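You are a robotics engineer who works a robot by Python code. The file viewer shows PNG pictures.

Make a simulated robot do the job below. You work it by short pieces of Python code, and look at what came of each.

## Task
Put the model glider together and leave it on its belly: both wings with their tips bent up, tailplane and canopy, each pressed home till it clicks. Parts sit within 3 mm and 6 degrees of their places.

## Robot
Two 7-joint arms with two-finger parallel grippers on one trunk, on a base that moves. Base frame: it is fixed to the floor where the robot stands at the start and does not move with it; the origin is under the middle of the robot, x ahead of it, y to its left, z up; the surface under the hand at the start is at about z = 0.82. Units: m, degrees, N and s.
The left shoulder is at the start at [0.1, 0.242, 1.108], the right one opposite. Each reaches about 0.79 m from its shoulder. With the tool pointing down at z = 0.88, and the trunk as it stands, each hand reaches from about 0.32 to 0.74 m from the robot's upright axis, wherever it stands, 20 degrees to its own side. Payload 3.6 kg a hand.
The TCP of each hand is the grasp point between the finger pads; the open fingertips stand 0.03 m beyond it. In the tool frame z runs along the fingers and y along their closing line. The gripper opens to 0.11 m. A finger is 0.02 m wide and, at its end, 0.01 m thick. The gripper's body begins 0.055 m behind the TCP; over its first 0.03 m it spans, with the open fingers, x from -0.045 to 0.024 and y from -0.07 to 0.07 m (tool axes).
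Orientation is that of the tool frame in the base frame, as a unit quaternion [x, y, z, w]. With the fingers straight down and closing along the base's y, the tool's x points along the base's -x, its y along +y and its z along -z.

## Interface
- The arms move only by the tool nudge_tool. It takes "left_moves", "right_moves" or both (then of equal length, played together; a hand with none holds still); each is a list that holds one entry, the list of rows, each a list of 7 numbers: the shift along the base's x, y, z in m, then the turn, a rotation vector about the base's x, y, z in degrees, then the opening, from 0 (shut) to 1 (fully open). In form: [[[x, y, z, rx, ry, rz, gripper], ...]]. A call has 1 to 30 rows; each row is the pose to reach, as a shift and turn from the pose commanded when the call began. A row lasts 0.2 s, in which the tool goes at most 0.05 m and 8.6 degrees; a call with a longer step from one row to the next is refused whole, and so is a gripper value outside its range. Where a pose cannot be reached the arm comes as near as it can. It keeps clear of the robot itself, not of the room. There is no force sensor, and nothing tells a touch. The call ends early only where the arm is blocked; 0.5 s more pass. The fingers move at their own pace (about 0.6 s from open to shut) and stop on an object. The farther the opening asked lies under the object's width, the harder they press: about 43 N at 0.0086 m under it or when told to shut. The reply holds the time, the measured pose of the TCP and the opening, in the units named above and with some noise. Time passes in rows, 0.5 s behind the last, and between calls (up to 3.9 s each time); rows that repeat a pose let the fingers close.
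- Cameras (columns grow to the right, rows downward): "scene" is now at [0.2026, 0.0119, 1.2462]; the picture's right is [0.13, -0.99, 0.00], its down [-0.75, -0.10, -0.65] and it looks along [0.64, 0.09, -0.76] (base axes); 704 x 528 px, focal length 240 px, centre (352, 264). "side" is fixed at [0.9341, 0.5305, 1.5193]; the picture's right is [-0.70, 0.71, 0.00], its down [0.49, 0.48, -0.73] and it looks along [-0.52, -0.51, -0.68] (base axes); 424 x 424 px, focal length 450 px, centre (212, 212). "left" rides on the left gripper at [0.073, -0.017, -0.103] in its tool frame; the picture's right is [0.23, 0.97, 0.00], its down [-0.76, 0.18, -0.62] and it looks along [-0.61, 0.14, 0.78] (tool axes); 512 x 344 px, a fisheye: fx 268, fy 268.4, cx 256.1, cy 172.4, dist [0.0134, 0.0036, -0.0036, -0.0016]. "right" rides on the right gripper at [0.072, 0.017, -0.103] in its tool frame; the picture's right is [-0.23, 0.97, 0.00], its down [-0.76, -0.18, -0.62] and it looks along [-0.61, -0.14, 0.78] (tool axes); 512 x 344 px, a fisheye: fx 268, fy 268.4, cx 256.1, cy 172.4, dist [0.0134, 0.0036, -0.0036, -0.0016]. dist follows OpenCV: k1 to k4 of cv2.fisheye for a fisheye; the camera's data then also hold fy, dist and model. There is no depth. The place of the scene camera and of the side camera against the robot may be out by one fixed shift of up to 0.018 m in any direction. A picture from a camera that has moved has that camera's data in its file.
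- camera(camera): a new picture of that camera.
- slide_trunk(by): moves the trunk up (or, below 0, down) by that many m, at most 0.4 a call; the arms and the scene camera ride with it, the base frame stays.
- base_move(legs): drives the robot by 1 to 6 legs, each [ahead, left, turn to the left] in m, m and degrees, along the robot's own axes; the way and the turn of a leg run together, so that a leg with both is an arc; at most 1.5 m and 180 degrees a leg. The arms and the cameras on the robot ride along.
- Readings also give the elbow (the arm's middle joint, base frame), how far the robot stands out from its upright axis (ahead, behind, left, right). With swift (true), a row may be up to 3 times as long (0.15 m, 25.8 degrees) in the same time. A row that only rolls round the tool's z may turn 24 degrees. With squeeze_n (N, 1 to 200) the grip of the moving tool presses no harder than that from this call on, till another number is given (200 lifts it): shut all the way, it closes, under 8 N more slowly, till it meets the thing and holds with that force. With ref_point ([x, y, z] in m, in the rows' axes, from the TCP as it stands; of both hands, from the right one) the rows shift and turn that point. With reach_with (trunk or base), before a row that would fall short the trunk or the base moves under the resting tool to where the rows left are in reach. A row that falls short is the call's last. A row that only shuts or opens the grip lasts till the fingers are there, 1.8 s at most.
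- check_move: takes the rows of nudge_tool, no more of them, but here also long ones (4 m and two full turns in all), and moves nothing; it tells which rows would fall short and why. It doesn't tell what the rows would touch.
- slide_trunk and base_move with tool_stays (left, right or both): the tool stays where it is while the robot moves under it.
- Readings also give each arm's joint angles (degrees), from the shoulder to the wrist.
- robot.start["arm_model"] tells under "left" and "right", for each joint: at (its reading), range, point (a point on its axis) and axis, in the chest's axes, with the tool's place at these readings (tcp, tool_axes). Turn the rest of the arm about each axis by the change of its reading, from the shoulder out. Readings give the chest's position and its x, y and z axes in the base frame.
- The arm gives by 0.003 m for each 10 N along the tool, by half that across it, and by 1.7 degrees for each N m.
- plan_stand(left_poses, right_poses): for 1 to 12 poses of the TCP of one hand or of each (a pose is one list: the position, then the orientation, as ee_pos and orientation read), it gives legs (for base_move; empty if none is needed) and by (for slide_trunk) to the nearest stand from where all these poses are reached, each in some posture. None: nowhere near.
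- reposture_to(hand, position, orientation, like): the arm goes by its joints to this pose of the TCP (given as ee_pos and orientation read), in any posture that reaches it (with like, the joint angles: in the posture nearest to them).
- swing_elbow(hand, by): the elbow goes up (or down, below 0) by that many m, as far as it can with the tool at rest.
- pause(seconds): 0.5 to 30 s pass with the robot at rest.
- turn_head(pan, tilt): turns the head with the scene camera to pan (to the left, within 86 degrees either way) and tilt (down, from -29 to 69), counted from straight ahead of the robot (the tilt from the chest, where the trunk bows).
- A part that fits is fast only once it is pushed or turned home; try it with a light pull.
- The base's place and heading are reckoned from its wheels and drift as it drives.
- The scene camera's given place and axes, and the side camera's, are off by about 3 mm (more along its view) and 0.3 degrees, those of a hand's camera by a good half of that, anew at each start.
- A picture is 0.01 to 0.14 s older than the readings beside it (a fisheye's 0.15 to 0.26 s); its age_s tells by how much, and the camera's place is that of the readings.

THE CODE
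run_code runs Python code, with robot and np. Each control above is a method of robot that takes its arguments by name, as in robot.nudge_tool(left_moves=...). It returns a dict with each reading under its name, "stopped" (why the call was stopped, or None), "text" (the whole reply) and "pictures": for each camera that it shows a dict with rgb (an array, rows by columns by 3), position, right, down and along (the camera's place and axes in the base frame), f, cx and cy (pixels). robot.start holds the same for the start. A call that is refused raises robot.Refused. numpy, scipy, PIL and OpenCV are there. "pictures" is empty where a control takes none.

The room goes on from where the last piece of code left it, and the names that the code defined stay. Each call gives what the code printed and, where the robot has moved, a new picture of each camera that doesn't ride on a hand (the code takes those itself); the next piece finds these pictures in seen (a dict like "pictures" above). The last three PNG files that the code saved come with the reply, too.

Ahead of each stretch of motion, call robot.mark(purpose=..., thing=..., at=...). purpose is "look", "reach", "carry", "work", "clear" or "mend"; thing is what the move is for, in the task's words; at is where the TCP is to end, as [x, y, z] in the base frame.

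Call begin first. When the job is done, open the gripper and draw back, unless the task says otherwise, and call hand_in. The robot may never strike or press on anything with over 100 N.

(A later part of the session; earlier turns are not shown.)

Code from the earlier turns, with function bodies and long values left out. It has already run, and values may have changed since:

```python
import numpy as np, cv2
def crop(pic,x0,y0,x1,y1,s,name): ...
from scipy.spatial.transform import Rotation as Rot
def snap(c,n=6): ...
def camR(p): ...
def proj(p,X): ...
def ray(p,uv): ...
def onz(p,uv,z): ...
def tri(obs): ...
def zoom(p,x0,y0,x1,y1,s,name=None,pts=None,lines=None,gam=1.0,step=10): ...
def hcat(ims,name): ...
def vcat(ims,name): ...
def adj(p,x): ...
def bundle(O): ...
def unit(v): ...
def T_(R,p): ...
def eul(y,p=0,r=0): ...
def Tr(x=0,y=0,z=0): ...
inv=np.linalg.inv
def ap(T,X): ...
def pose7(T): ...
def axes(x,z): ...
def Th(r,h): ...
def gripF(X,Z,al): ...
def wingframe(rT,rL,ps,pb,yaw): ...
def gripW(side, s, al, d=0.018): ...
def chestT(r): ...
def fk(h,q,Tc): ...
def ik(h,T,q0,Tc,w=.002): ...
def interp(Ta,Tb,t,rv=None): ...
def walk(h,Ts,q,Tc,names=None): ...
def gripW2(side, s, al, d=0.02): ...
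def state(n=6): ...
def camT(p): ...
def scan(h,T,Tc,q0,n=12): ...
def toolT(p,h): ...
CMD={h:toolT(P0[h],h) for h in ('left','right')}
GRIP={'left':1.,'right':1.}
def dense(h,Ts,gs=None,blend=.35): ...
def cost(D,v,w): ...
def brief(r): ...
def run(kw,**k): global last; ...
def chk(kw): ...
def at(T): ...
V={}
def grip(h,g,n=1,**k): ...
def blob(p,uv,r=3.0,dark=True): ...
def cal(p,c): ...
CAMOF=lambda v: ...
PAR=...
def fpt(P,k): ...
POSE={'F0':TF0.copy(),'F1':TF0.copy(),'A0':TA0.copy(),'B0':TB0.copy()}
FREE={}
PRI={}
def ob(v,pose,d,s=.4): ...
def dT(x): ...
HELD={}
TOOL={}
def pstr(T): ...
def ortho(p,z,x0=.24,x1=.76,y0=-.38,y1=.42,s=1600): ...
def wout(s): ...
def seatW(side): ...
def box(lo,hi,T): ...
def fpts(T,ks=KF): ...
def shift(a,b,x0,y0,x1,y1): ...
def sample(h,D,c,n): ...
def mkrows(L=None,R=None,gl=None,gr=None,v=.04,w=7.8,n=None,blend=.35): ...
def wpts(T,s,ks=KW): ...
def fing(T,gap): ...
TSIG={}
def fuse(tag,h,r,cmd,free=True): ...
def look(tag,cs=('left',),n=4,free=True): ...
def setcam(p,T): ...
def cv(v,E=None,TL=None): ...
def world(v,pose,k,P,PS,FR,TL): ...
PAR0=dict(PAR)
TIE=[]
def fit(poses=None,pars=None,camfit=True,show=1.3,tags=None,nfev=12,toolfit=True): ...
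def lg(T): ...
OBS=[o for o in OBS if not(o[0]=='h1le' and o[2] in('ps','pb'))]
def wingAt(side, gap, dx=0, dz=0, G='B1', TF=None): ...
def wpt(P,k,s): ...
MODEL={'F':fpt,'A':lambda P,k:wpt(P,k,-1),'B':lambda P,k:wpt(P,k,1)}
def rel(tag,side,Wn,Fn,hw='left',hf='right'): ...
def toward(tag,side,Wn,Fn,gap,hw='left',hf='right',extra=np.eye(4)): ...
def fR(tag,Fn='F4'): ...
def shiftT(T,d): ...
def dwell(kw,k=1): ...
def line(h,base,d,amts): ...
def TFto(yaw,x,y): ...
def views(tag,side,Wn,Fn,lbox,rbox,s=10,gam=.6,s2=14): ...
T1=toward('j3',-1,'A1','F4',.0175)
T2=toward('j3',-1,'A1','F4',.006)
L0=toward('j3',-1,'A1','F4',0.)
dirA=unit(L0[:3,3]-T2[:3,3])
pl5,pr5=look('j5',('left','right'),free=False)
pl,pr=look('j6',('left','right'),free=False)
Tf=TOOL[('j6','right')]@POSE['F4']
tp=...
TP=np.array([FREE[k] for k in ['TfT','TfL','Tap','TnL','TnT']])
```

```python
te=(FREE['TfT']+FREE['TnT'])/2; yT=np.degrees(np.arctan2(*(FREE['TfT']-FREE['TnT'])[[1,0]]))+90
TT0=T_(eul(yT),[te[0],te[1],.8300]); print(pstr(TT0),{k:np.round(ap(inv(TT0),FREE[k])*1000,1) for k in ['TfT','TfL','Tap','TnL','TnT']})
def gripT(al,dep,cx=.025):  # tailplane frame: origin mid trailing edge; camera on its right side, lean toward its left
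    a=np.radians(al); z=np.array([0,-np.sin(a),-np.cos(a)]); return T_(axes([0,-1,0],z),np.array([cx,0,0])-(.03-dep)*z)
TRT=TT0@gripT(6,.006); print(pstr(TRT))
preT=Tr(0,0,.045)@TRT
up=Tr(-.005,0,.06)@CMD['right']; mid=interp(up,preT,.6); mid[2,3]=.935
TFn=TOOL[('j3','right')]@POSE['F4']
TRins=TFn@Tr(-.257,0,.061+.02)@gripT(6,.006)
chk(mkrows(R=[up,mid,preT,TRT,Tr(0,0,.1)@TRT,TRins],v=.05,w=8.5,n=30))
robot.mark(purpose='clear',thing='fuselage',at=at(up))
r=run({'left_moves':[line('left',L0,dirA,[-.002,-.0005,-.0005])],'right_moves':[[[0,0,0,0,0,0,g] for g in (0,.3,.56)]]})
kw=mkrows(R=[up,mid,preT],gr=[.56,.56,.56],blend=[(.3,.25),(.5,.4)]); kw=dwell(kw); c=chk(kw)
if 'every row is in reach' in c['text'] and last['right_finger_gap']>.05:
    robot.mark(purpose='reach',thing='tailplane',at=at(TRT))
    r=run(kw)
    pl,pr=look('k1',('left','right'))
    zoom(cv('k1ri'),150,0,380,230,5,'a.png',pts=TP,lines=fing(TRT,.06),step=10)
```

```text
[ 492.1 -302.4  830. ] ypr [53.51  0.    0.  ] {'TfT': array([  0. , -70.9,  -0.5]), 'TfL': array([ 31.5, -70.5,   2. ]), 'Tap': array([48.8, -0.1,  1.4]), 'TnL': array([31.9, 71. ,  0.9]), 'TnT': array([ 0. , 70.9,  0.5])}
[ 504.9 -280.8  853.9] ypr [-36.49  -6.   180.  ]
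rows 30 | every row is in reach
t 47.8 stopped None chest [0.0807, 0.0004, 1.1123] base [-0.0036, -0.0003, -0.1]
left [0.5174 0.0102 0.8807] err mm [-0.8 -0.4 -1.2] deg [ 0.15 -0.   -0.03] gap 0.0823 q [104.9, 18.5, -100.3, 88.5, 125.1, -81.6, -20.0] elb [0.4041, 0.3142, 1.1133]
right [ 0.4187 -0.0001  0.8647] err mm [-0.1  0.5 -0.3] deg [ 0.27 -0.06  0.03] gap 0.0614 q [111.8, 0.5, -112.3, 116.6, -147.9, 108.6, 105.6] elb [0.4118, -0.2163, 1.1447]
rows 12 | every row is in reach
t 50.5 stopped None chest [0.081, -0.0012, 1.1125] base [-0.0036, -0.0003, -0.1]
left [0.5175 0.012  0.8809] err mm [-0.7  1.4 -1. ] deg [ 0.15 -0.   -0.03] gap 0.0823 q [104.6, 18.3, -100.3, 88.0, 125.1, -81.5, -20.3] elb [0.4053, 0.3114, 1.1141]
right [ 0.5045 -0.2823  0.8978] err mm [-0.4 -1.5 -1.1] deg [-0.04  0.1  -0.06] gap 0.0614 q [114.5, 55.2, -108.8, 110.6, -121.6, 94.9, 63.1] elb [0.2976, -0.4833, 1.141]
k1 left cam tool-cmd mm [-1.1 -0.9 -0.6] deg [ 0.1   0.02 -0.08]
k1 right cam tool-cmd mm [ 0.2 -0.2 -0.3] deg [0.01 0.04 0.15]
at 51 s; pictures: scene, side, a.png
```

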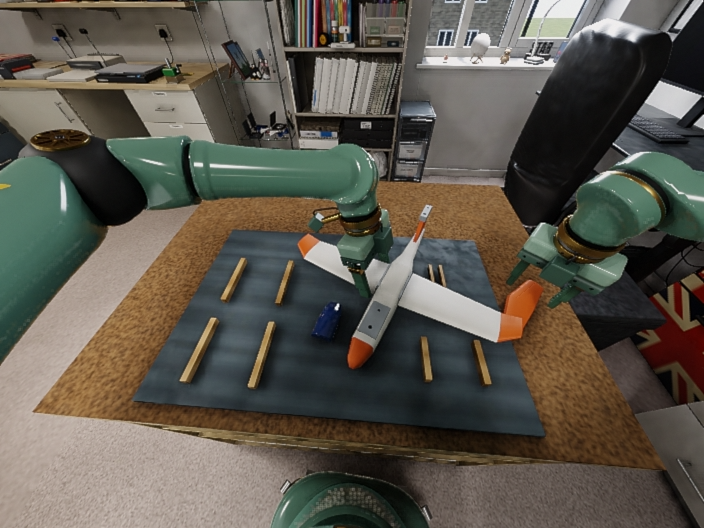

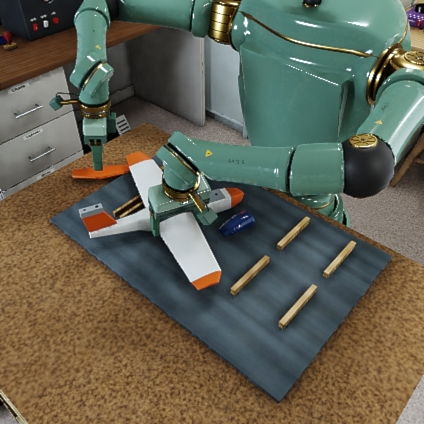

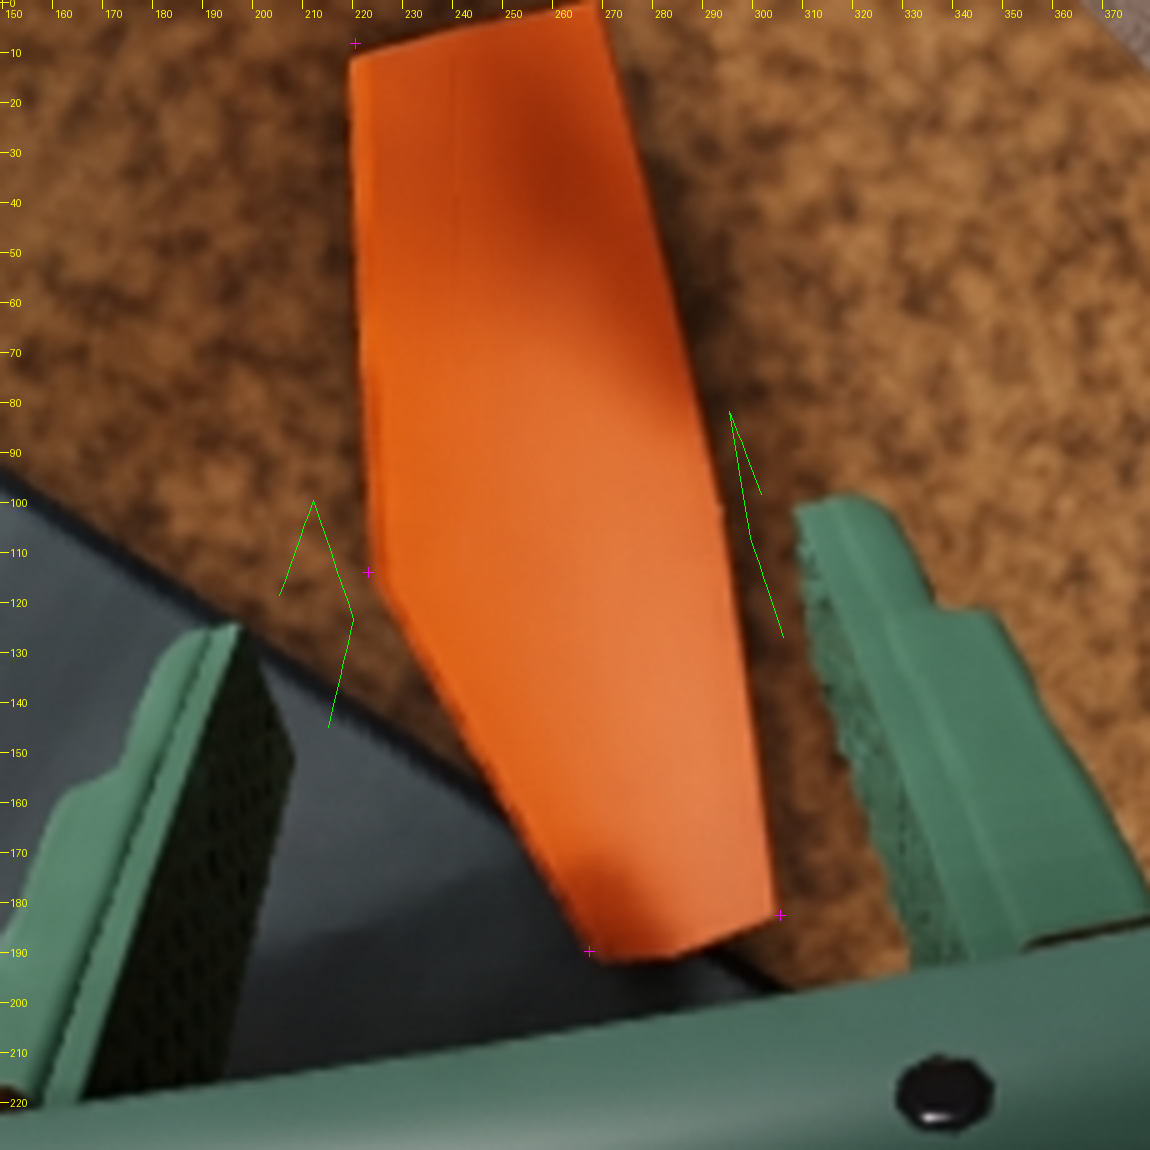

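```python
PAR.update(hS=.071,hTx=0.,hLx=.032,hLz=.001,hAx=.049,hAz=.001,hPb=.036,hPs=.012,hPL=.010)
def tpt(P,k):
    if k=='TE': return [0,0,0]
    if k=='ap': return [P['hAx'],0,P['hAz']]
    if k in('fT','nT'): return [P['hTx'],P['hS']*(1 if k[0]=='n' else -1),0]
    if k in('fL','nL'): return [P['hLx'],P['hS']*(1 if k[0]=='n' else -1),P['hLz']]
    x=P['hPb'] if k[1]=='b' else P['hPb']-(P['tXb']-P['tXs'])
    if k[0]=='p': return [x,0,-P['hPL']]
    if k[0]=='q': return [x,0,0]
MODEL['T']=tpt; POSE['T0']=TT0.copy(); PAR0.update({k:PAR[k] for k in PAR if k[0]=='h'})
OBS=[((o[0],'T0',o[2][1:],o[3],.7) if o[1] is None and o[2][0]=='T' else o) for o in OBS]
ob('k1ri','T0',{'fL':(219.2,11.3),'nT':(304.7,182.2),'TE':(294,101.3)},.5); ob('k1ri','T0',{'ap':(224,114.5),'nL':(268.5,191)},1.2)
TSIG[('k1','right')]=(.0008,.002)
PRI['T0']=lambda T,P,PS:[(P['hLz']-.001)/.001,(P['hAz']-.001)/.001]
SD=fit(show=1.3,pars=['hS','hTx','hLx','hLz','hAx','hAz'])
zm=np.mean([FREE[k][2] for k in FREE if k[0]=='m']); print('mat',zm,{k:FREE[k] for k in FREE if k[0]=='m'})
e=np.array([onz(cv('k1ri'),uv,.8285) for uv in [(150,97.5),(190,121.5),(235,152)]]); print(e, ap(inv(POSE['T0']),e))
# table height from its grain seen in two right-hand pictures
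def planeZ(va,vb,P_,zs,half=.025):
    g=np.mgrid[-half:half:.0008,-half:half:.0008].reshape(2,-1).T; out=[]
    for z in zs:
        X=np.c_[g+P_,np.full(len(g),z)]; I=[]
        for v in(va,vb):
            uv=proj(cv(v),X).astype(np.float32); im_=cv2.GaussianBlur(V[v]['rgb'].mean(2).astype(np.float32),(0,0),1.6 if v[0]=='k' else .4)
            I.append(cv2.remap(im_,uv[:,:1],uv[:,1:],cv2.INTER_LINEAR).ravel())
        out.append(np.corrcoef(*I)[0,1])
    return np.round(out,2)
zs=np.arange(.812,.830,.0015); print(zs)
for P_ in ([.46,-.345],[.575,-.275]): print(planeZ('k1ri','0ri',np.array(P_),zs,.018),planeZ('k1ri','0sc',np.array(P_),zs,.018))
```

```text
off 0le F0 pRRt [-1.4 -0.5]
  off 0ri F0 tFR [1.1 0.9]
  off 0sc T0 fL [-1.4 -0.2]
  off f2le F0 pRFt [-1.7  0. ]
  off h1le B0 rL [ 1.8 -1.6]
  off j1ri A0 rT [-1.4  0.2]
  off k1ri T0 ap [-0.2  1.6]
  off k1ri T0 nL [-1.2 -0.7]
it 5 rms px 0.39
{'scene': ([11.5, -0.8, -3.9], [0.34, 0.03, -0.18]), 'side': ([7.2, -1.4, -2.4], [-0.03, -0.05, -0.06]), 'left': ([0.6, 0.1, -2.0], [-0.01, -0.01, 0.21]), 'right': ([0.1, 0.9, 0.7], [-0.15, 0.13, -0.16])}
hS 70.1±0.4 hTx 2.1±0.6 hLx 33.7±0.5 hLz 1.3±0.8 hAx 50.1±0.8 hAz 0.8±0.9
A0 [492.3 159.4 847. ] ypr [-176.82   -0.48    0.02] sd [0.3 0.3 0.8] [0.1 0.2 0.1]
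A1 [-15.1  -6.8  23.9] ypr [-89.57   0.66 164.98] sd [0.3 0.4 0.7] [0.2 0.2 0.3]
B0 [332.3 327.2 847. ] ypr [-176.59   -0.54   -0.04] sd [0.4 0.4 0.8] [0.1 0.2 0.1]
B1 [-15.1   6.5  24.1] ypr [  89.97    0.73 -165.14] sd [0.3 0.4 0.7] [0.2 0.2 0.2]
F0 [685.4  77.7 866. ] ypr [-69.77   2.77  -9.71] sd [0.3 0.4 0.8] [0.3 0.1 0.1]
F1 [684.   77.6 867. ] ypr [-69.53   1.99  -7.5 ] sd [0.4 0.5 0.8] [0.4 0.2 0.1]
F2 [465.4   6.  873.2] ypr [-134.93   -0.09   -0.07] sd [0.4 0.4 0.9] [0.4 0.2 0.1]
F3 [464.5   6.  868.6] ypr [-135.12   -0.13    0.02] sd [0.3 0.3 0.8] [0.2 0.1 0.1]
F4 [15.   0.1  4.7] ypr [-179.64   30.8  -179.8 ] sd [0.3 0.3 0.7] [0.3 0.1 0.1]
T0 [ 490.6 -303.3  830.7] ypr [53.72 -0.32 -0.8 ] sd [0.7 0.6 1.2] [0.5 1.8 0.2]
mat 0.8274588403335841 {'mNL': array([0.2514, 0.3642, 0.8256]), 'mNR': array([ 0.2853, -0.2519,  0.8279]), 'mFR': array([ 0.6815, -0.2311,  0.8283]), 'mFL': array([0.6473, 0.3848, 0.828 ])}
[[ 0.5716 -0.2385  0.8285]
 [ 0.5367 -0.2421  0.8285]
 [ 0.4954 -0.2439  0.8285]] [[ 0.1001 -0.027  -0.0031]
 [ 0.0766 -0.0009 -0.0026]
 [ 0.0507  0.0313 -0.002 ]]
[0.812  0.8135 0.815  0.8165 0.818  0.8195 0.821  0.8225 0.824  0.8255 0.827  0.8285]
[0.16 0.29 0.46 0.65 0.79 0.82 0.73 0.53 0.31 0.13 0.03 0.  ] [ 0.06  0.18  0.44  0.75  0.87  0.67  0.31  0.06 -0.01  0.   -0.   -0.03]
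[0.38 0.47 0.6  0.76 0.89 0.95 0.92 0.81 0.65 0.5  0.39 0.34] [0.2  0.25 0.45 0.74 0.94 0.88 0.61 0.33 0.18 0.17 0.19 0.15]
at 51 s; pictures: none, as the robot has not moved
```

```python
TT0=T_(eul(53.7),POSE['T0'][:3,3]); TRT=TT0@gripT(6,.007,.0248)
r=run(mkrows(R=[Tr(0,0,.015)@TRT,TRT],gr=[.525,.525],v=.016))
r=grip('right',0,squeeze_n=200)
pr,=look('k2',('right',))
def tpts(T,ks=('TE','ap','fT','nT','fL','nL')): return ap(T,[tpt(PAR,k) for k in ks])
zoom(cv('k2ri'),170,0,350,220,5,'a.png',pts=tpts(POSE['T0']),step=10)
```

```text
t 51.8 stopped None chest [0.0785, 0.0001, 1.1139] base [-0.0036, -0.0003, -0.1]
left [0.5155 0.0121 0.8822] err mm [-2.7  1.5  0.3] deg [ 0.12 -0.16 -0.01] gap 0.0823 q [104.4, 18.3, -100.4, 87.9, 125.0, -81.4, -20.4] elb [0.4031, 0.3122, 1.1128]
right [ 0.504  -0.2823  0.8674] err mm [ 0.6 -0.5 13.8] deg [-1.13  0.45 -0.2 ] gap 0.0589 q [110.2, 54.0, -109.6, 109.3, -124.2, 92.1, 65.1] elb [0.3043, -0.478, 1.127]
t 52.6 stopped stopped in row 1 (right hand): the arm was blocked; the commanded pose is now the measured one chest [0.0802, 0.0008, 1.1118] base [-0.0034, -0.0001, 0.0]
left [0.5181 0.0114 0.8802] err mm [-0.1  0.8 -1.7] deg [-0.14  0.23  0.12] gap 0.0823 q [104.5, 18.5, -100.2, 88.1, 125.2, -81.4, -20.4] elb [0.4036, 0.3145, 1.1132]
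right [ 0.504  -0.2845  0.8688] err mm [ 0.6 -2.7 15.2] deg [-2.34  1.57 -0.17] gap 0.0518 q [111.0, 53.5, -110.2, 109.1, -124.3, 94.0, 64.4] elb [0.3082, -0.4772, 1.1258]
time_s: 52.6
left_ee_pos: [0.5181, 0.0114, 0.8802]
left_orientation: [0.814, 0.566, -0.105, 0.079]
left_finger_gap: 0.0823
left_joint angles: [104.5, 18.5, -100.2, 88.1, 125.2, -81.4, -20.4]
left_elbow: [0.4036, 0.3145, 1.1132]
right_ee_pos: [0.504, -0.2845, 0.8688]
right_orientation: [0.948, -0.311, 0.043, 0.04]
right_finger_gap: 0.0518
right_joint angles: [111.0, 53.5, -110.2, 109.1, -124.3, 94.0, 64.4]
right_elbow: [0.3082, -0.4772, 1.1258]
right joints allow a turn about the tool's z of: [130.0, -240.0]
trunk travel left (down, up): [-0.226, 0.537]
robot x, y, heading: [-0.0034, -0.0001, 0.0]
stands out: [0.588, 0.279, 0.38, 0.549]
chest position: [0.0802, 0.0008, 1.1118]
chest axes: [[0.9747, 0.0011, -0.2234], [-0.0012, 1.0, -0.0003], [0.2234, 0.0006, 0.9747]]
head pan, tilt: [7.6, 49.4]
stopped in row 1 (right hand): the arm was blocked; the commanded pose is now the measured one
k2 right cam tool-cmd mm [ 0.5 -2.  15.4] deg [-1.92  1.12 -0.29]
at 53 s; pictures: scene, side, a.png
```

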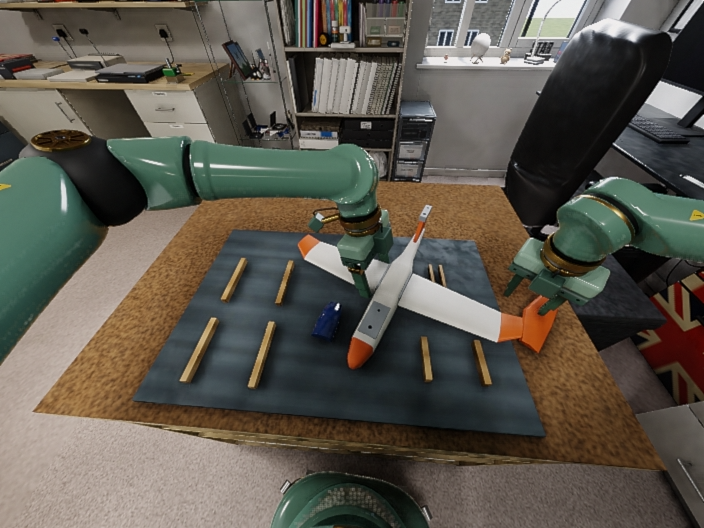

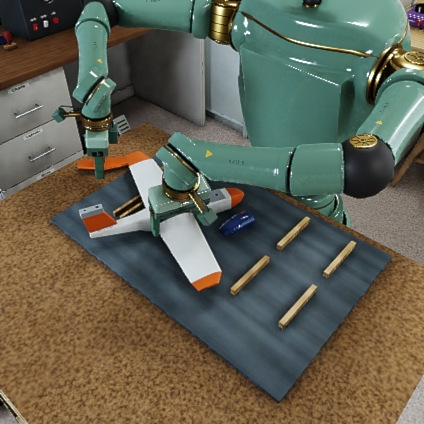

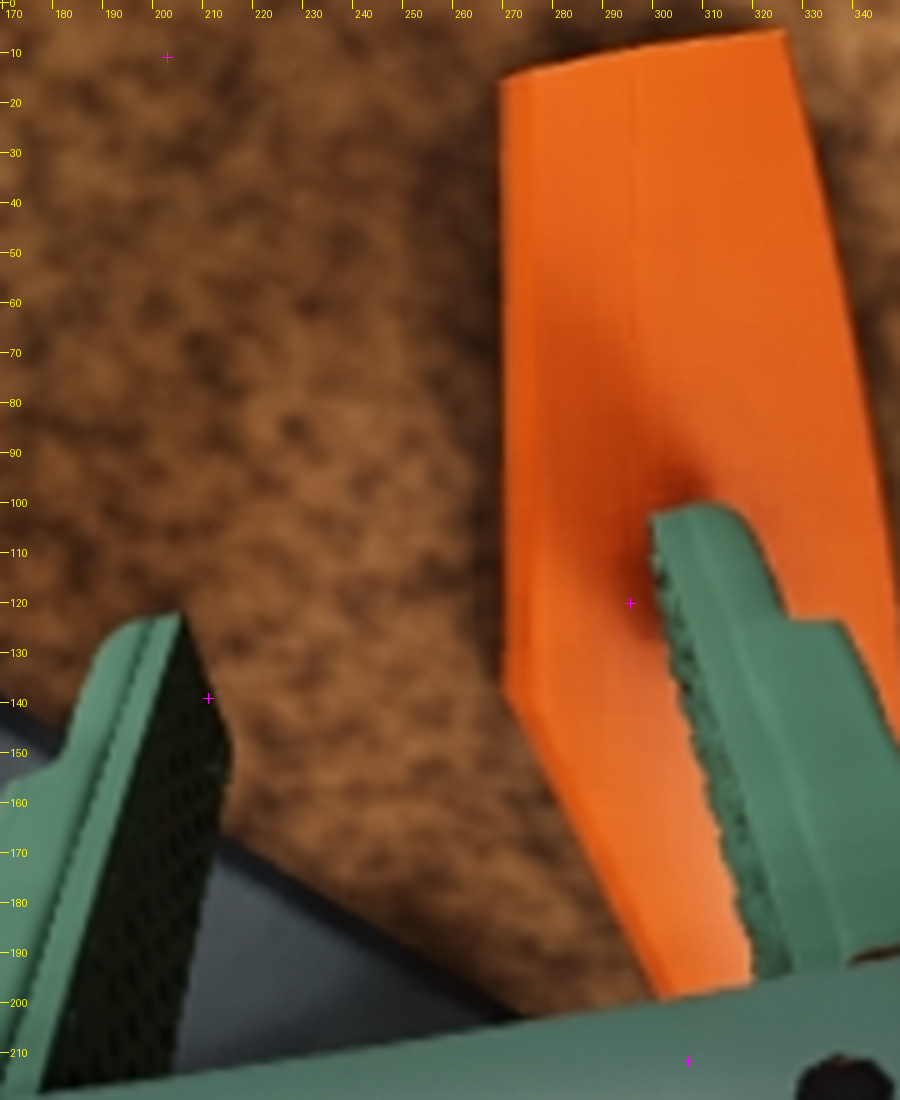

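```python
ps,pd,pl=look('k2',('scene','side','left'),free=False)
fuse('k2','right',last,None,False); CMD['right']=TOOL[('k2','right')].copy(); GRIP['right']=.47
POSE['T1']=POSE['T0']@Tr(-.033,0,0)
ob('k2ri','T1',{'fL':(269.5,15),'fT':(326.6,5.6)},.5); ob('k2ri','T1',{'ap':(270.5,137.5)},1.0)
PRI['T1']=lambda T,P,PS:[(T[2,3]-.8305)/.001,T[2,0]/.03,T[2,1]/.03]
SD=fit(['T1'],[],False)
print('moved',pstr(inv(POSE['T0'])@POSE['T1']))
hcat([zoom(cv('k2sc'),490,270,570,365,7,pts=tpts(POSE['T1'])),zoom(cv('k2si'),62,135,160,195,8,pts=tpts(POSE['T1']))],'a.png')
print('glider in side picture',blob(V['j6si'],(85.5,210),2.2),blob(pd,(85.5,210),2.2),shift(V['j6si'],pd,75,200,150,240),'canopy',shift(V['j6si'],pd,215,205,262,242))
```

```text
k2 left cam tool-cmd mm [-0.9 -0.4 -1.4] deg [ 0.13  0.14 -0.14]
it 7 rms px 0.50
T1 [ 462.9 -325.4  830.3] ypr [54.51  0.43  0.59] sd [0.9 0.8 0.9] [1.2 1.3 0.5]
moved [-34.3   9.2  -0.1] ypr [0.8  0.74 1.39]
glider in side picture [ 84.2304 210.5663] [ 84.2498 209.8333] [ 0.1983 -0.5425] canopy [-0.3525  0.0859]
at 53 s; pictures: a.png
```

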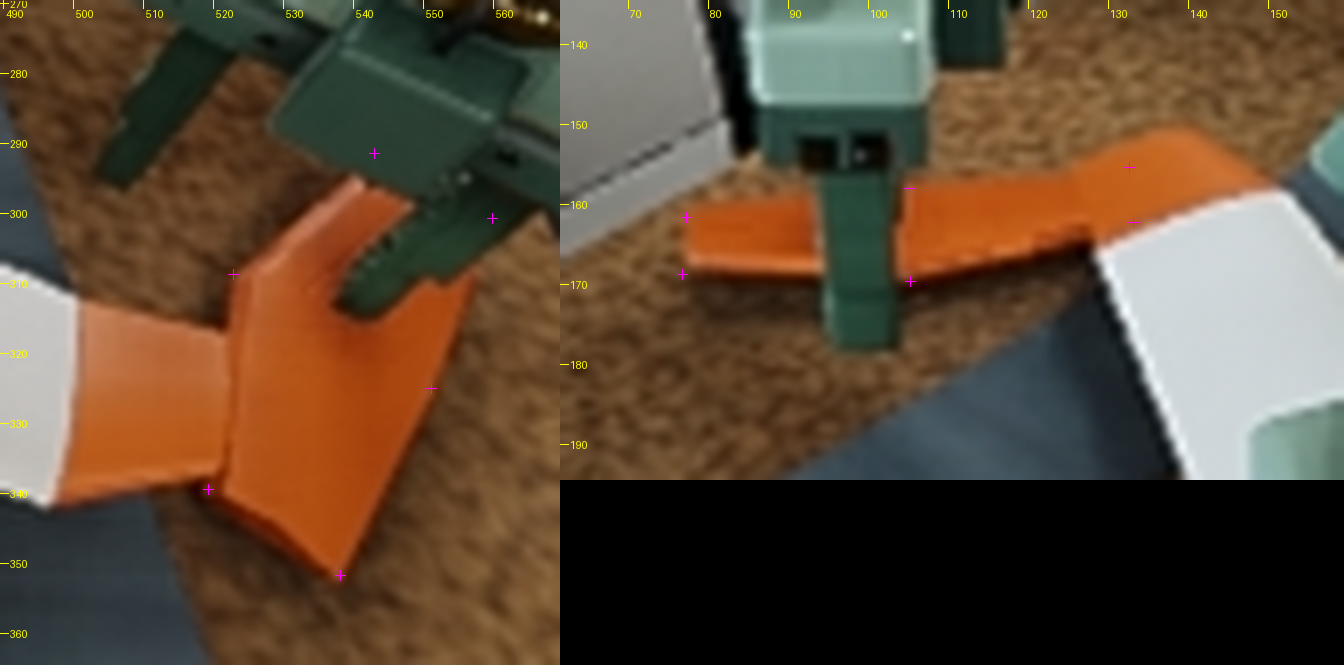

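```python
TT1=T_(eul(54.3),POSE['T1'][:3,3]); TRT=TT1@gripT(3,.007,.025)
preT=Tr(0,0,.04)@TRT
robot.mark(purpose='mend',thing='tailplane',at=at(preT))
r=run(dwell(mkrows(R=[Tr(0,0,.02)@CMD['right'],preT],gr=[.55,.68],v=.018,blend=[(.4,.4)])))
pr,ps,pd=look('k3',('right','scene','side'))
zoom(cv('k3ri'),170,0,350,220,5,'a.png',pts=tpts(POSE['T1']),step=10)
hcat([zoom(cv('k3sc'),500,280,570,365,8,pts=tpts(POSE['T1'])),zoom(cv('k3si'),62,135,160,195,8,pts=tpts(POSE['T1']))],'b.png')
```

```text
t 54.6 stopped None chest [0.0803, -0.0004, 1.1122] base [-0.0036, -0.0003, -0.1]
left [0.5181 0.0106 0.8805] err mm [-0.1  0.  -1.4] deg [ 0.15 -0.   -0.03] gap 0.0823 q [104.4, 18.3, -100.3, 87.9, 125.2, -81.5, -20.5] elb [0.4073, 0.3137, 1.1125]
right [ 0.4737 -0.307   0.8924] err mm [-2.8 -2.6 -0.8] deg [ 0.26 -0.34 -0.29] gap 0.0745 q [113.8, 62.5, -108.5, 115.1, -120.9, 94.9, 59.7] elb [0.2657, -0.5069, 1.1321]
k3 right cam tool-cmd mm [-0.8  0.5 -1.8] deg [ 0.4  -0.32 -0.18]
at 55 s; pictures: scene, side, a.png, b.png
```

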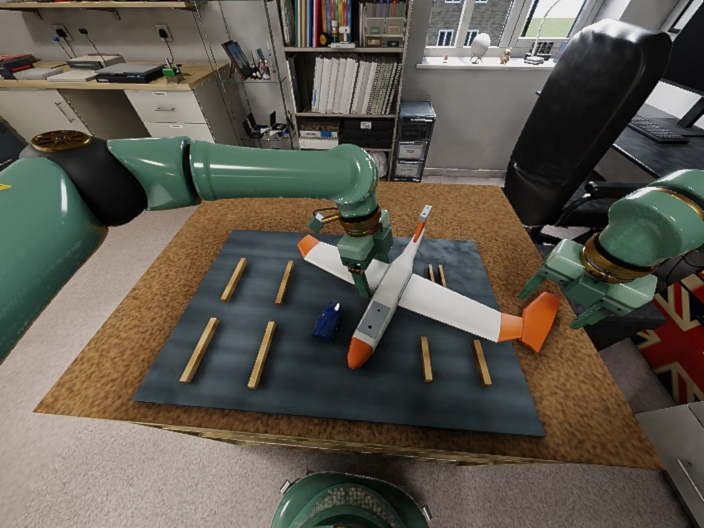

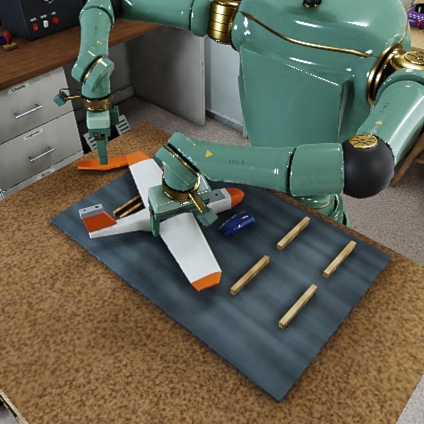

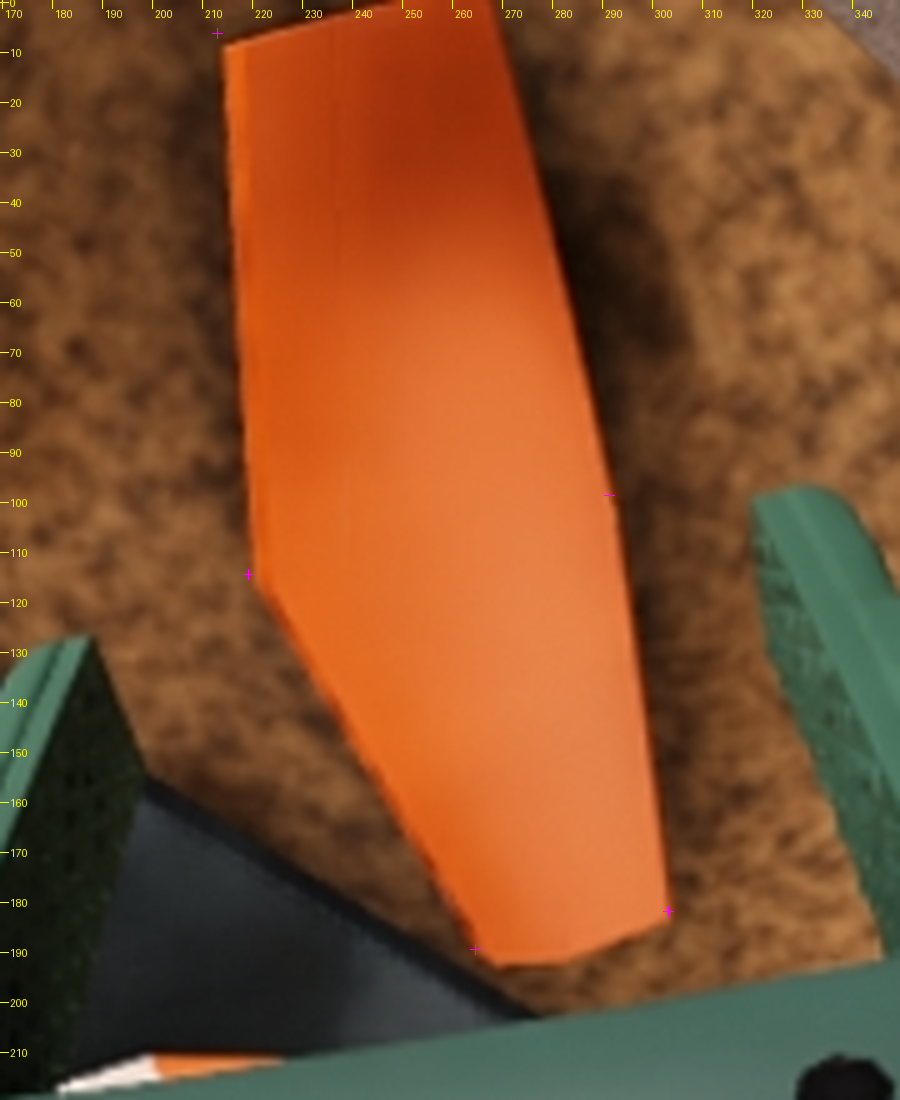

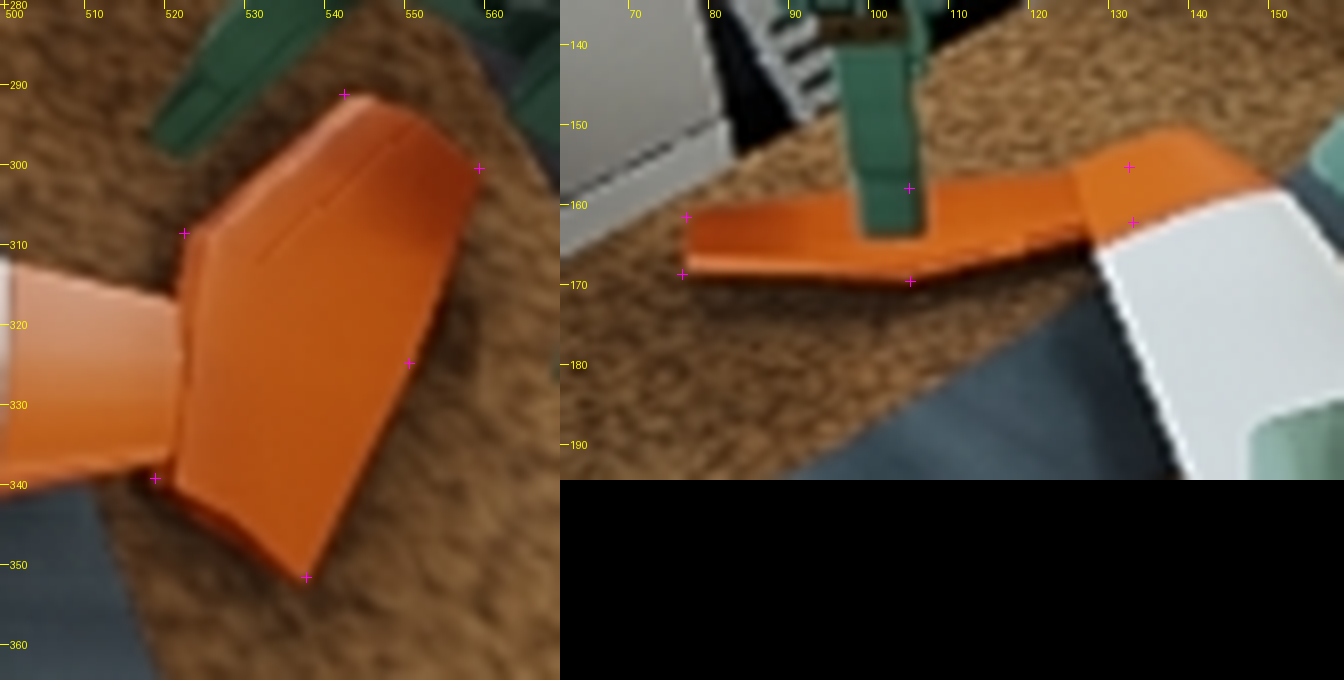

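```python
fuse('k3','right',last,None,False); CMD['right']=TOOL[('k3','right')].copy()
ob('k3ri','T1',{'fL':(214,8.5),'nT':(303.7,183.3),'TE':(292.6,100.5)},.5); ob('k3ri','T1',{'ap':(220.5,115.5),'nL':(266.5,191)},1.2)
ob('k3sc','T1',{'fT':(559.5,301),'nT':(538,352.5),'ap':(522.7,309),'fL':(543.3,291.3)},.7)
ob('k3si','T1',{'fT':(77.5,160.8),'fL':(77,168),'ap':(105.3,169.7)},.7)
SD=fit(['T1'],[],False)
TT1=T_(eul(Rot.from_matrix(POSE['T1'][:3,:3]).as_euler('ZYX',degrees=True)[0]),POSE['T1'][:3,3]); TRT=TT1@gripT(5,.007,.025)
TRT=TRT@inv(TOOL[('k3','right')])@CMD['right']
robot.mark(purpose='reach',thing='tailplane',at=at(TRT))
r=run(mkrows(R=[TRT],gr=[.64],v=.015))
pr,=look('k4',('right',))
zoom(cv('k4ri'),170,0,350,220,5,'a.png',pts=tpts(POSE['T1']),step=10)
```

```text
it 3 rms px 0.39
T1 [ 461.9 -325.5  830.3] ypr [54.49  0.41  0.29] sd [0.4 0.4 0.5] [0.4 0.9 0.2]
t 56.1 stopped None chest [0.0802, -0.0004, 1.1122] base [-0.0036, -0.0003, -0.1]
left [0.5181 0.0106 0.8805] err mm [-0.1  0.  -1.4] deg [ 0.15 -0.   -0.03] gap 0.0823 q [104.4, 18.3, -100.3, 87.9, 125.2, -81.5, -20.5] elb [0.4073, 0.3137, 1.1125]
right [ 0.4748 -0.303   0.8527] err mm [ 0.9  0.8 -0.4] deg [ 0.41  0.38 -0.25] gap 0.071 q [108.4, 61.3, -109.6, 114.7, -124.9, 90.0, 63.7] elb [0.2714, -0.5009, 1.1167]
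k4 right cam tool-cmd mm [ 2.3  0.4 -0.1] deg [ 0.4   0.48 -0.1 ]
at 56 s; pictures: scene, side, a.png
```

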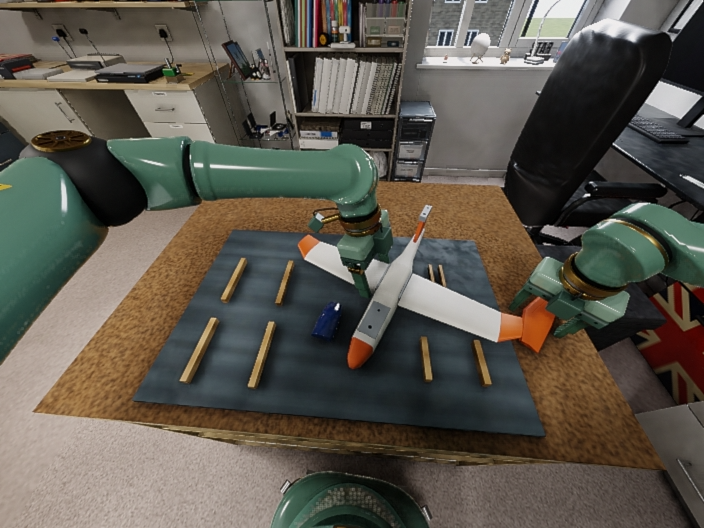

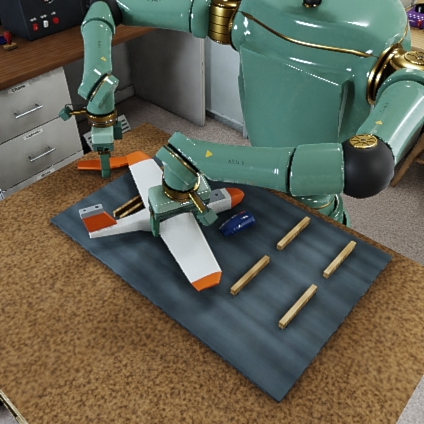

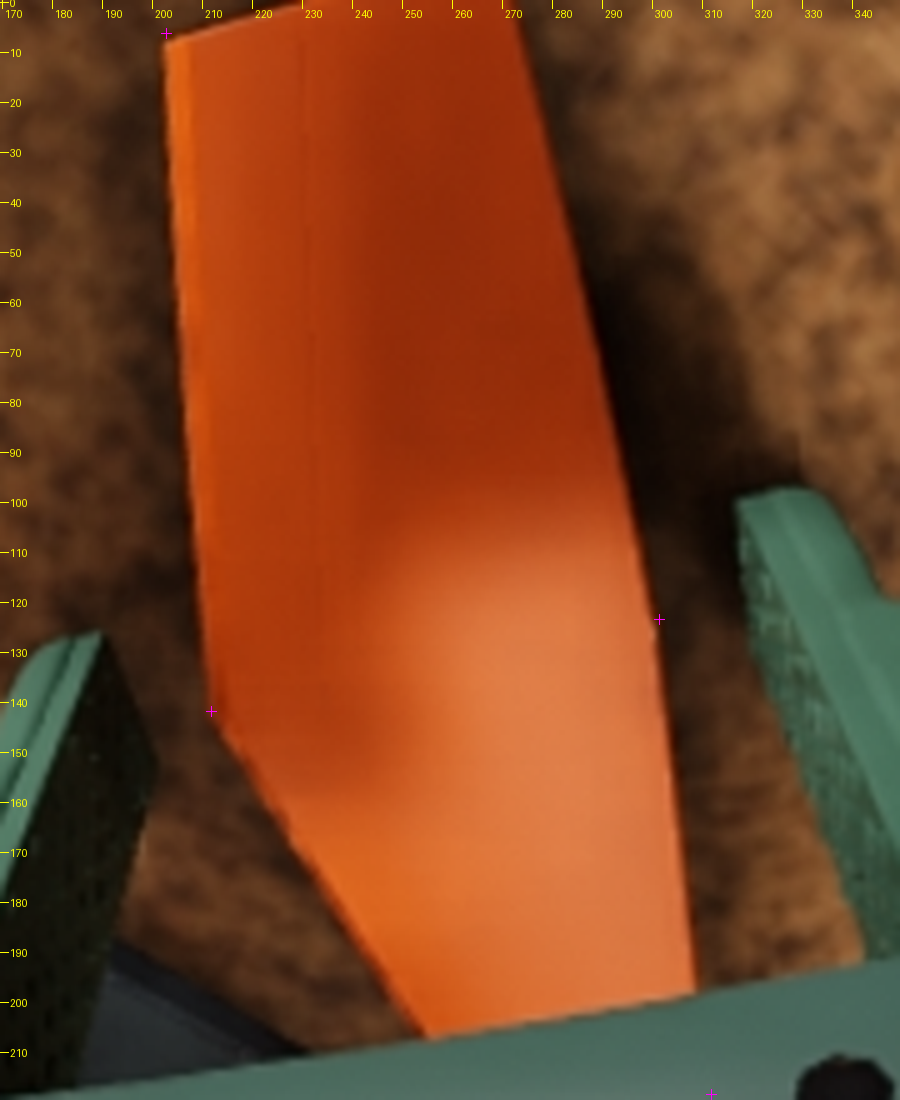

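```python
ob('k4ri','T1',{'fL':(202.3,7.8),'TE':(301,125)},.5); ob('k4ri','T1',{'ap':(212.3,143.5)},1.0)
r=grip('right',0,squeeze_n=200)
pr,=look('k5',('right',))
zoom(cv('k5ri'),170,0,350,220,5,'a.png',pts=tpts(POSE['T1']),step=10)
```

```text
t 57.0 stopped None chest [0.0802, -0.0003, 1.1122] base [-0.0036, -0.0003, -0.1]
left [0.5181 0.0106 0.8805] err mm [-0.1  0.  -1.4] deg [-0.01  0.05  0.13] gap 0.0823 q [104.4, 18.3, -100.3, 87.9, 125.2, -81.5, -20.5] elb [0.4073, 0.3137, 1.1125]
right [ 0.4744 -0.3051  0.8521] err mm [ 0.5 -1.3 -1. ] deg [-0.1  -0.06 -0.04] gap 0.0488 q [108.5, 61.4, -109.7, 115.3, -125.7, 90.1, 64.1] elb [0.2733, -0.5043, 1.1161]
k5 right cam tool-cmd mm [-0.5  0.9  1.1] deg [ 0.07  0.04 -0.01]
at 57 s; pictures: scene, side, a.png
```

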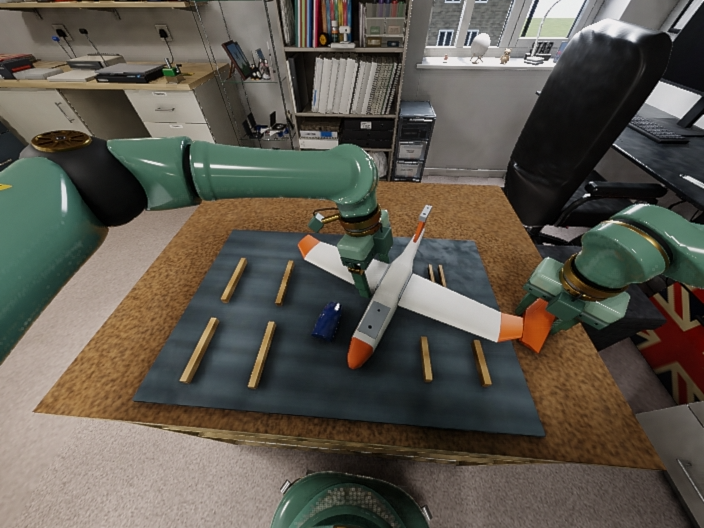

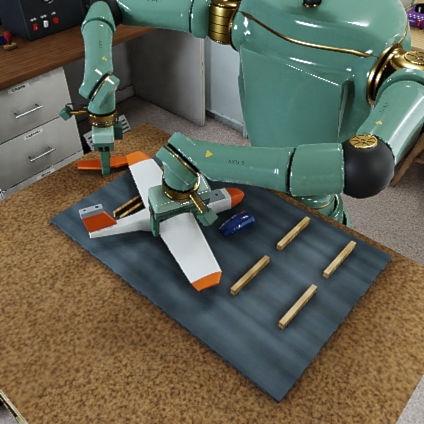

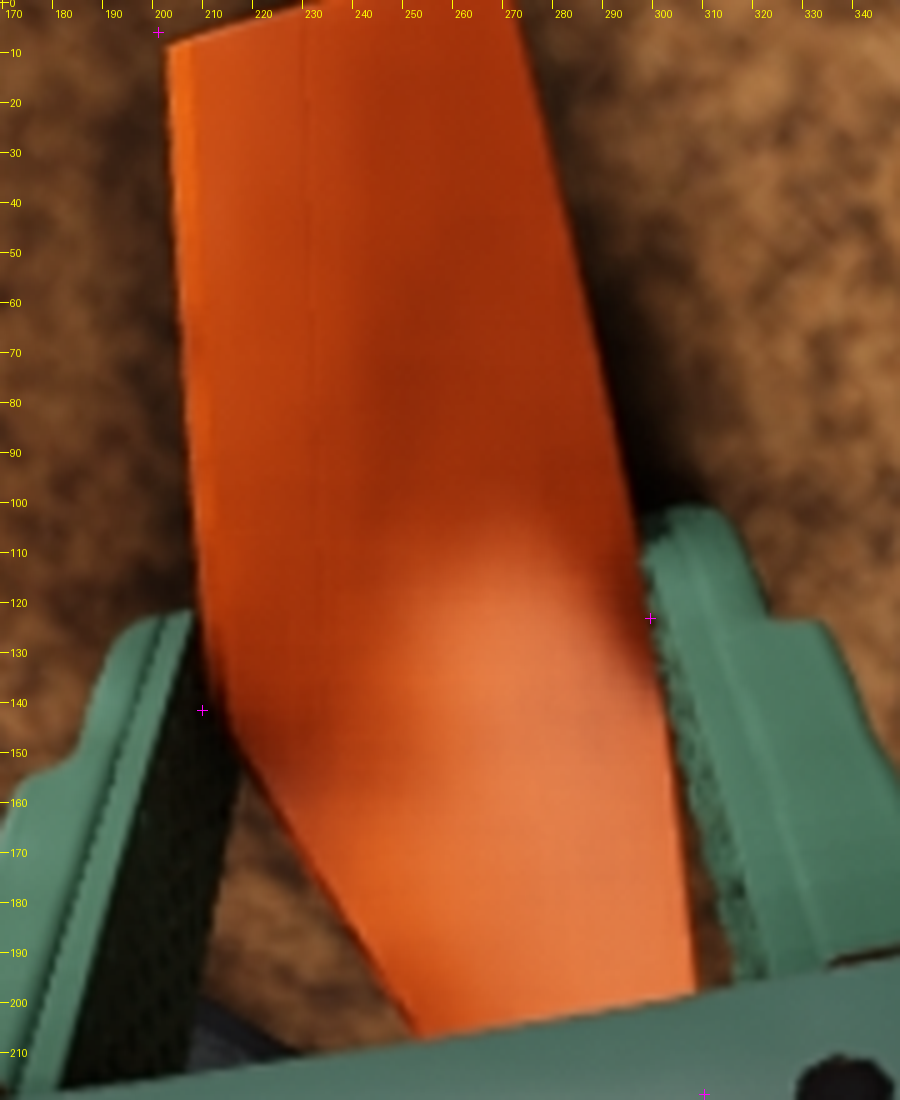

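```python
POSE['T2']=inv(TOOL[('k5','right')])@POSE['T1']; HELD['T2']='right'
ob('k5ri','T2',{'fL':(202.6,8.6),'TE':(301.1,125.6)},.5); ob('k5ri','T2',{'ap':(212.3,143.8)},1.2)
TIE.append((['T2'],lambda s:lg(inv(s['S']['T1'])@s['T'][('k5','right')]@s['S']['T2'])/np.array([.001,.0007,.0003,.004,.004,.01])))
PRI['T1']=lambda T,P,PS:[T[2,0]/.02,T[2,1]/.004]; PRI['T0']=lambda T,P,PS:[(P['hLz']-.001)/.001,(P['hAz']-.001)/.001,(T[2,3]-PS['T1'][2,3])/.0003,T[2,1]/.006]
for t_ in TSIG: TSIG[t_]=(.0008,.002)
SD=fit(show=2,pars=['hS','hTx','hLx','hLz','hAx','hAz'])
POSE['F5']=TOOL[('j3','right')]@POSE['F4']
def seatT(): return Tr(PAR['tXb']-PAR['hPb'],0,PAR['tZ'])
def tailAt(dx,dy,dz,Fn='F5'): return POSE[Fn]@Tr(dx,dy,dz)@seatT()@inv(POSE['T2'])
H1=tailAt(.04,.02,.023); print(pstr(H1))
up=Tr(.005,-.008,.055)@CMD['right']; mid=interp(up,H1,.5); mid[2,3]=.965
kw=dwell(mkrows(R=[up,mid,H1],blend=[(.5,.4),(.5,.5)])); c=chk(kw)
if 'every row is in reach' in c['text']:
    robot.mark(purpose='carry',thing='tailplane',at=at(tailAt(0,0,.015)))
    r=run(kw)
    pr,pl,ps,pd=look('m1',('right','left','scene','side'))
    Tt=TOOL[('m1','right')]@POSE['T2']
    KT=['fTb','fTs','tFR','tFL','tRR','tRL']
    zoom(cv('m1ri'),190,0,380,220,5,'a.png',pts=np.vstack([tpts(Tt),fpts(POSE['F5'],KT)]),step=10)
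    hcat([zoom(cv('m1sc'),385,160,470,260,8,pts=np.vstack([tpts(Tt,['pb','ps']),fpts(POSE['F5'],KT[:2])])),zoom(cv('m1si'),65,160,150,250,8,pts=np.vstack([tpts(Tt,['pb','ps']),fpts(POSE['F5'],KT[:2])]))],'b.png')
```

```text
off h1le B0 rL [ 1.8 -1.6]
it 3 rms px 0.38
{'scene': ([11.5, -0.9, -3.9], [0.36, 0.03, -0.19]), 'side': ([7.3, -1.9, -2.2], [0.0, -0.05, -0.07]), 'left': ([0.5, 0.2, -2.0], [-0.01, -0.01, 0.23]), 'right': ([0.1, 0.9, 0.6], [-0.14, 0.13, -0.14])}
hS 70.2±0.3 hTx 2.3±0.3 hLx 33.8±0.3 hLz 1.3±0.7 hAx 49.8±0.4 hAz 0.6±0.7
A0 [492.3 159.5 847.1] ypr [-176.83   -0.48    0.02] sd [0.3 0.3 0.7] [0.1 0.2 0.1]
A1 [-15.1  -6.8  23.9] ypr [-89.55   0.67 164.98] sd [0.3 0.4 0.7] [0.2 0.2 0.3]
B0 [332.3 327.3 847.1] ypr [-176.6    -0.56   -0.05] sd [0.4 0.4 0.8] [0.1 0.2 0.1]
B1 [-15.1   6.5  24. ] ypr [  89.97    0.75 -165.16] sd [0.3 0.4 0.7] [0.2 0.2 0.2]
F0 [685.4  77.6 866. ] ypr [-69.78   2.79  -9.71] sd [0.3 0.3 0.8] [0.3 0.1 0.1]
F1 [683.9  77.6 867. ] ypr [-69.54   2.03  -7.5 ] sd [0.4 0.5 0.8] [0.4 0.2 0.1]
F2 [465.4   6.  873.2] ypr [-134.94   -0.09   -0.08] sd [0.4 0.4 0.9] [0.4 0.2 0.1]
F3 [464.5   6.  868.6] ypr [-135.14   -0.12    0.02] sd [0.3 0.3 0.8] [0.2 0.1 0.1]
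F4 [15.   0.1  4.6] ypr [-179.61   30.79 -179.79] sd [0.3 0.3 0.7] [0.3 0.1 0.1]
T0 [ 490.5 -303.3  830.4] ypr [53.73 -0.5  -0.25] sd [0.6 0.6 0.9] [0.3 1.5 0.2]
T1 [ 461.5 -325.2  830.4] ypr [54.45  0.21  0.05] sd [0.5 0.6 0.9] [0.2 0.9 0.2]
T2 [-0.6 25.1 22.6] ypr [ -90.09   -0.18 -174.96] sd [0.4 0.5 1. ] [0.3 0.9 0.3]
[603.1 -94.2 976.5] ypr [  68.8    -5.12 -179.93]
rows 18 | every row is in reach
t 61.4 stopped None chest [0.0811, -0.0004, 1.1125] base [-0.0036, -0.0003, -0.1]
left [0.5181 0.0106 0.8805] err mm [-0.1  0.  -1.4] deg [-0.01  0.05  0.13] gap 0.0823 q [104.6, 18.4, -100.3, 88.0, 125.2, -81.6, -20.4] elb [0.404, 0.3131, 1.1122]
right [ 0.6045 -0.0941  0.9765] err mm [1.4 0.1 0. ] deg [-0.13 -0.16 -0.1 ] gap 0.0488 q [118.5, 19.0, -105.3, 72.7, -100.7, 96.2, -47.1] elb [0.3963, -0.316, 1.1835]
m1 right cam tool-cmd mm [ 0.8 -0.9  1.6] deg [-0.21 -0.14  0.06]
m1 left cam tool-cmd mm [-0.8 -0.6 -1.4] deg [ 0.06  0.14 -0.14]
at 61 s; pictures: scene, side, a.png, b.png
```

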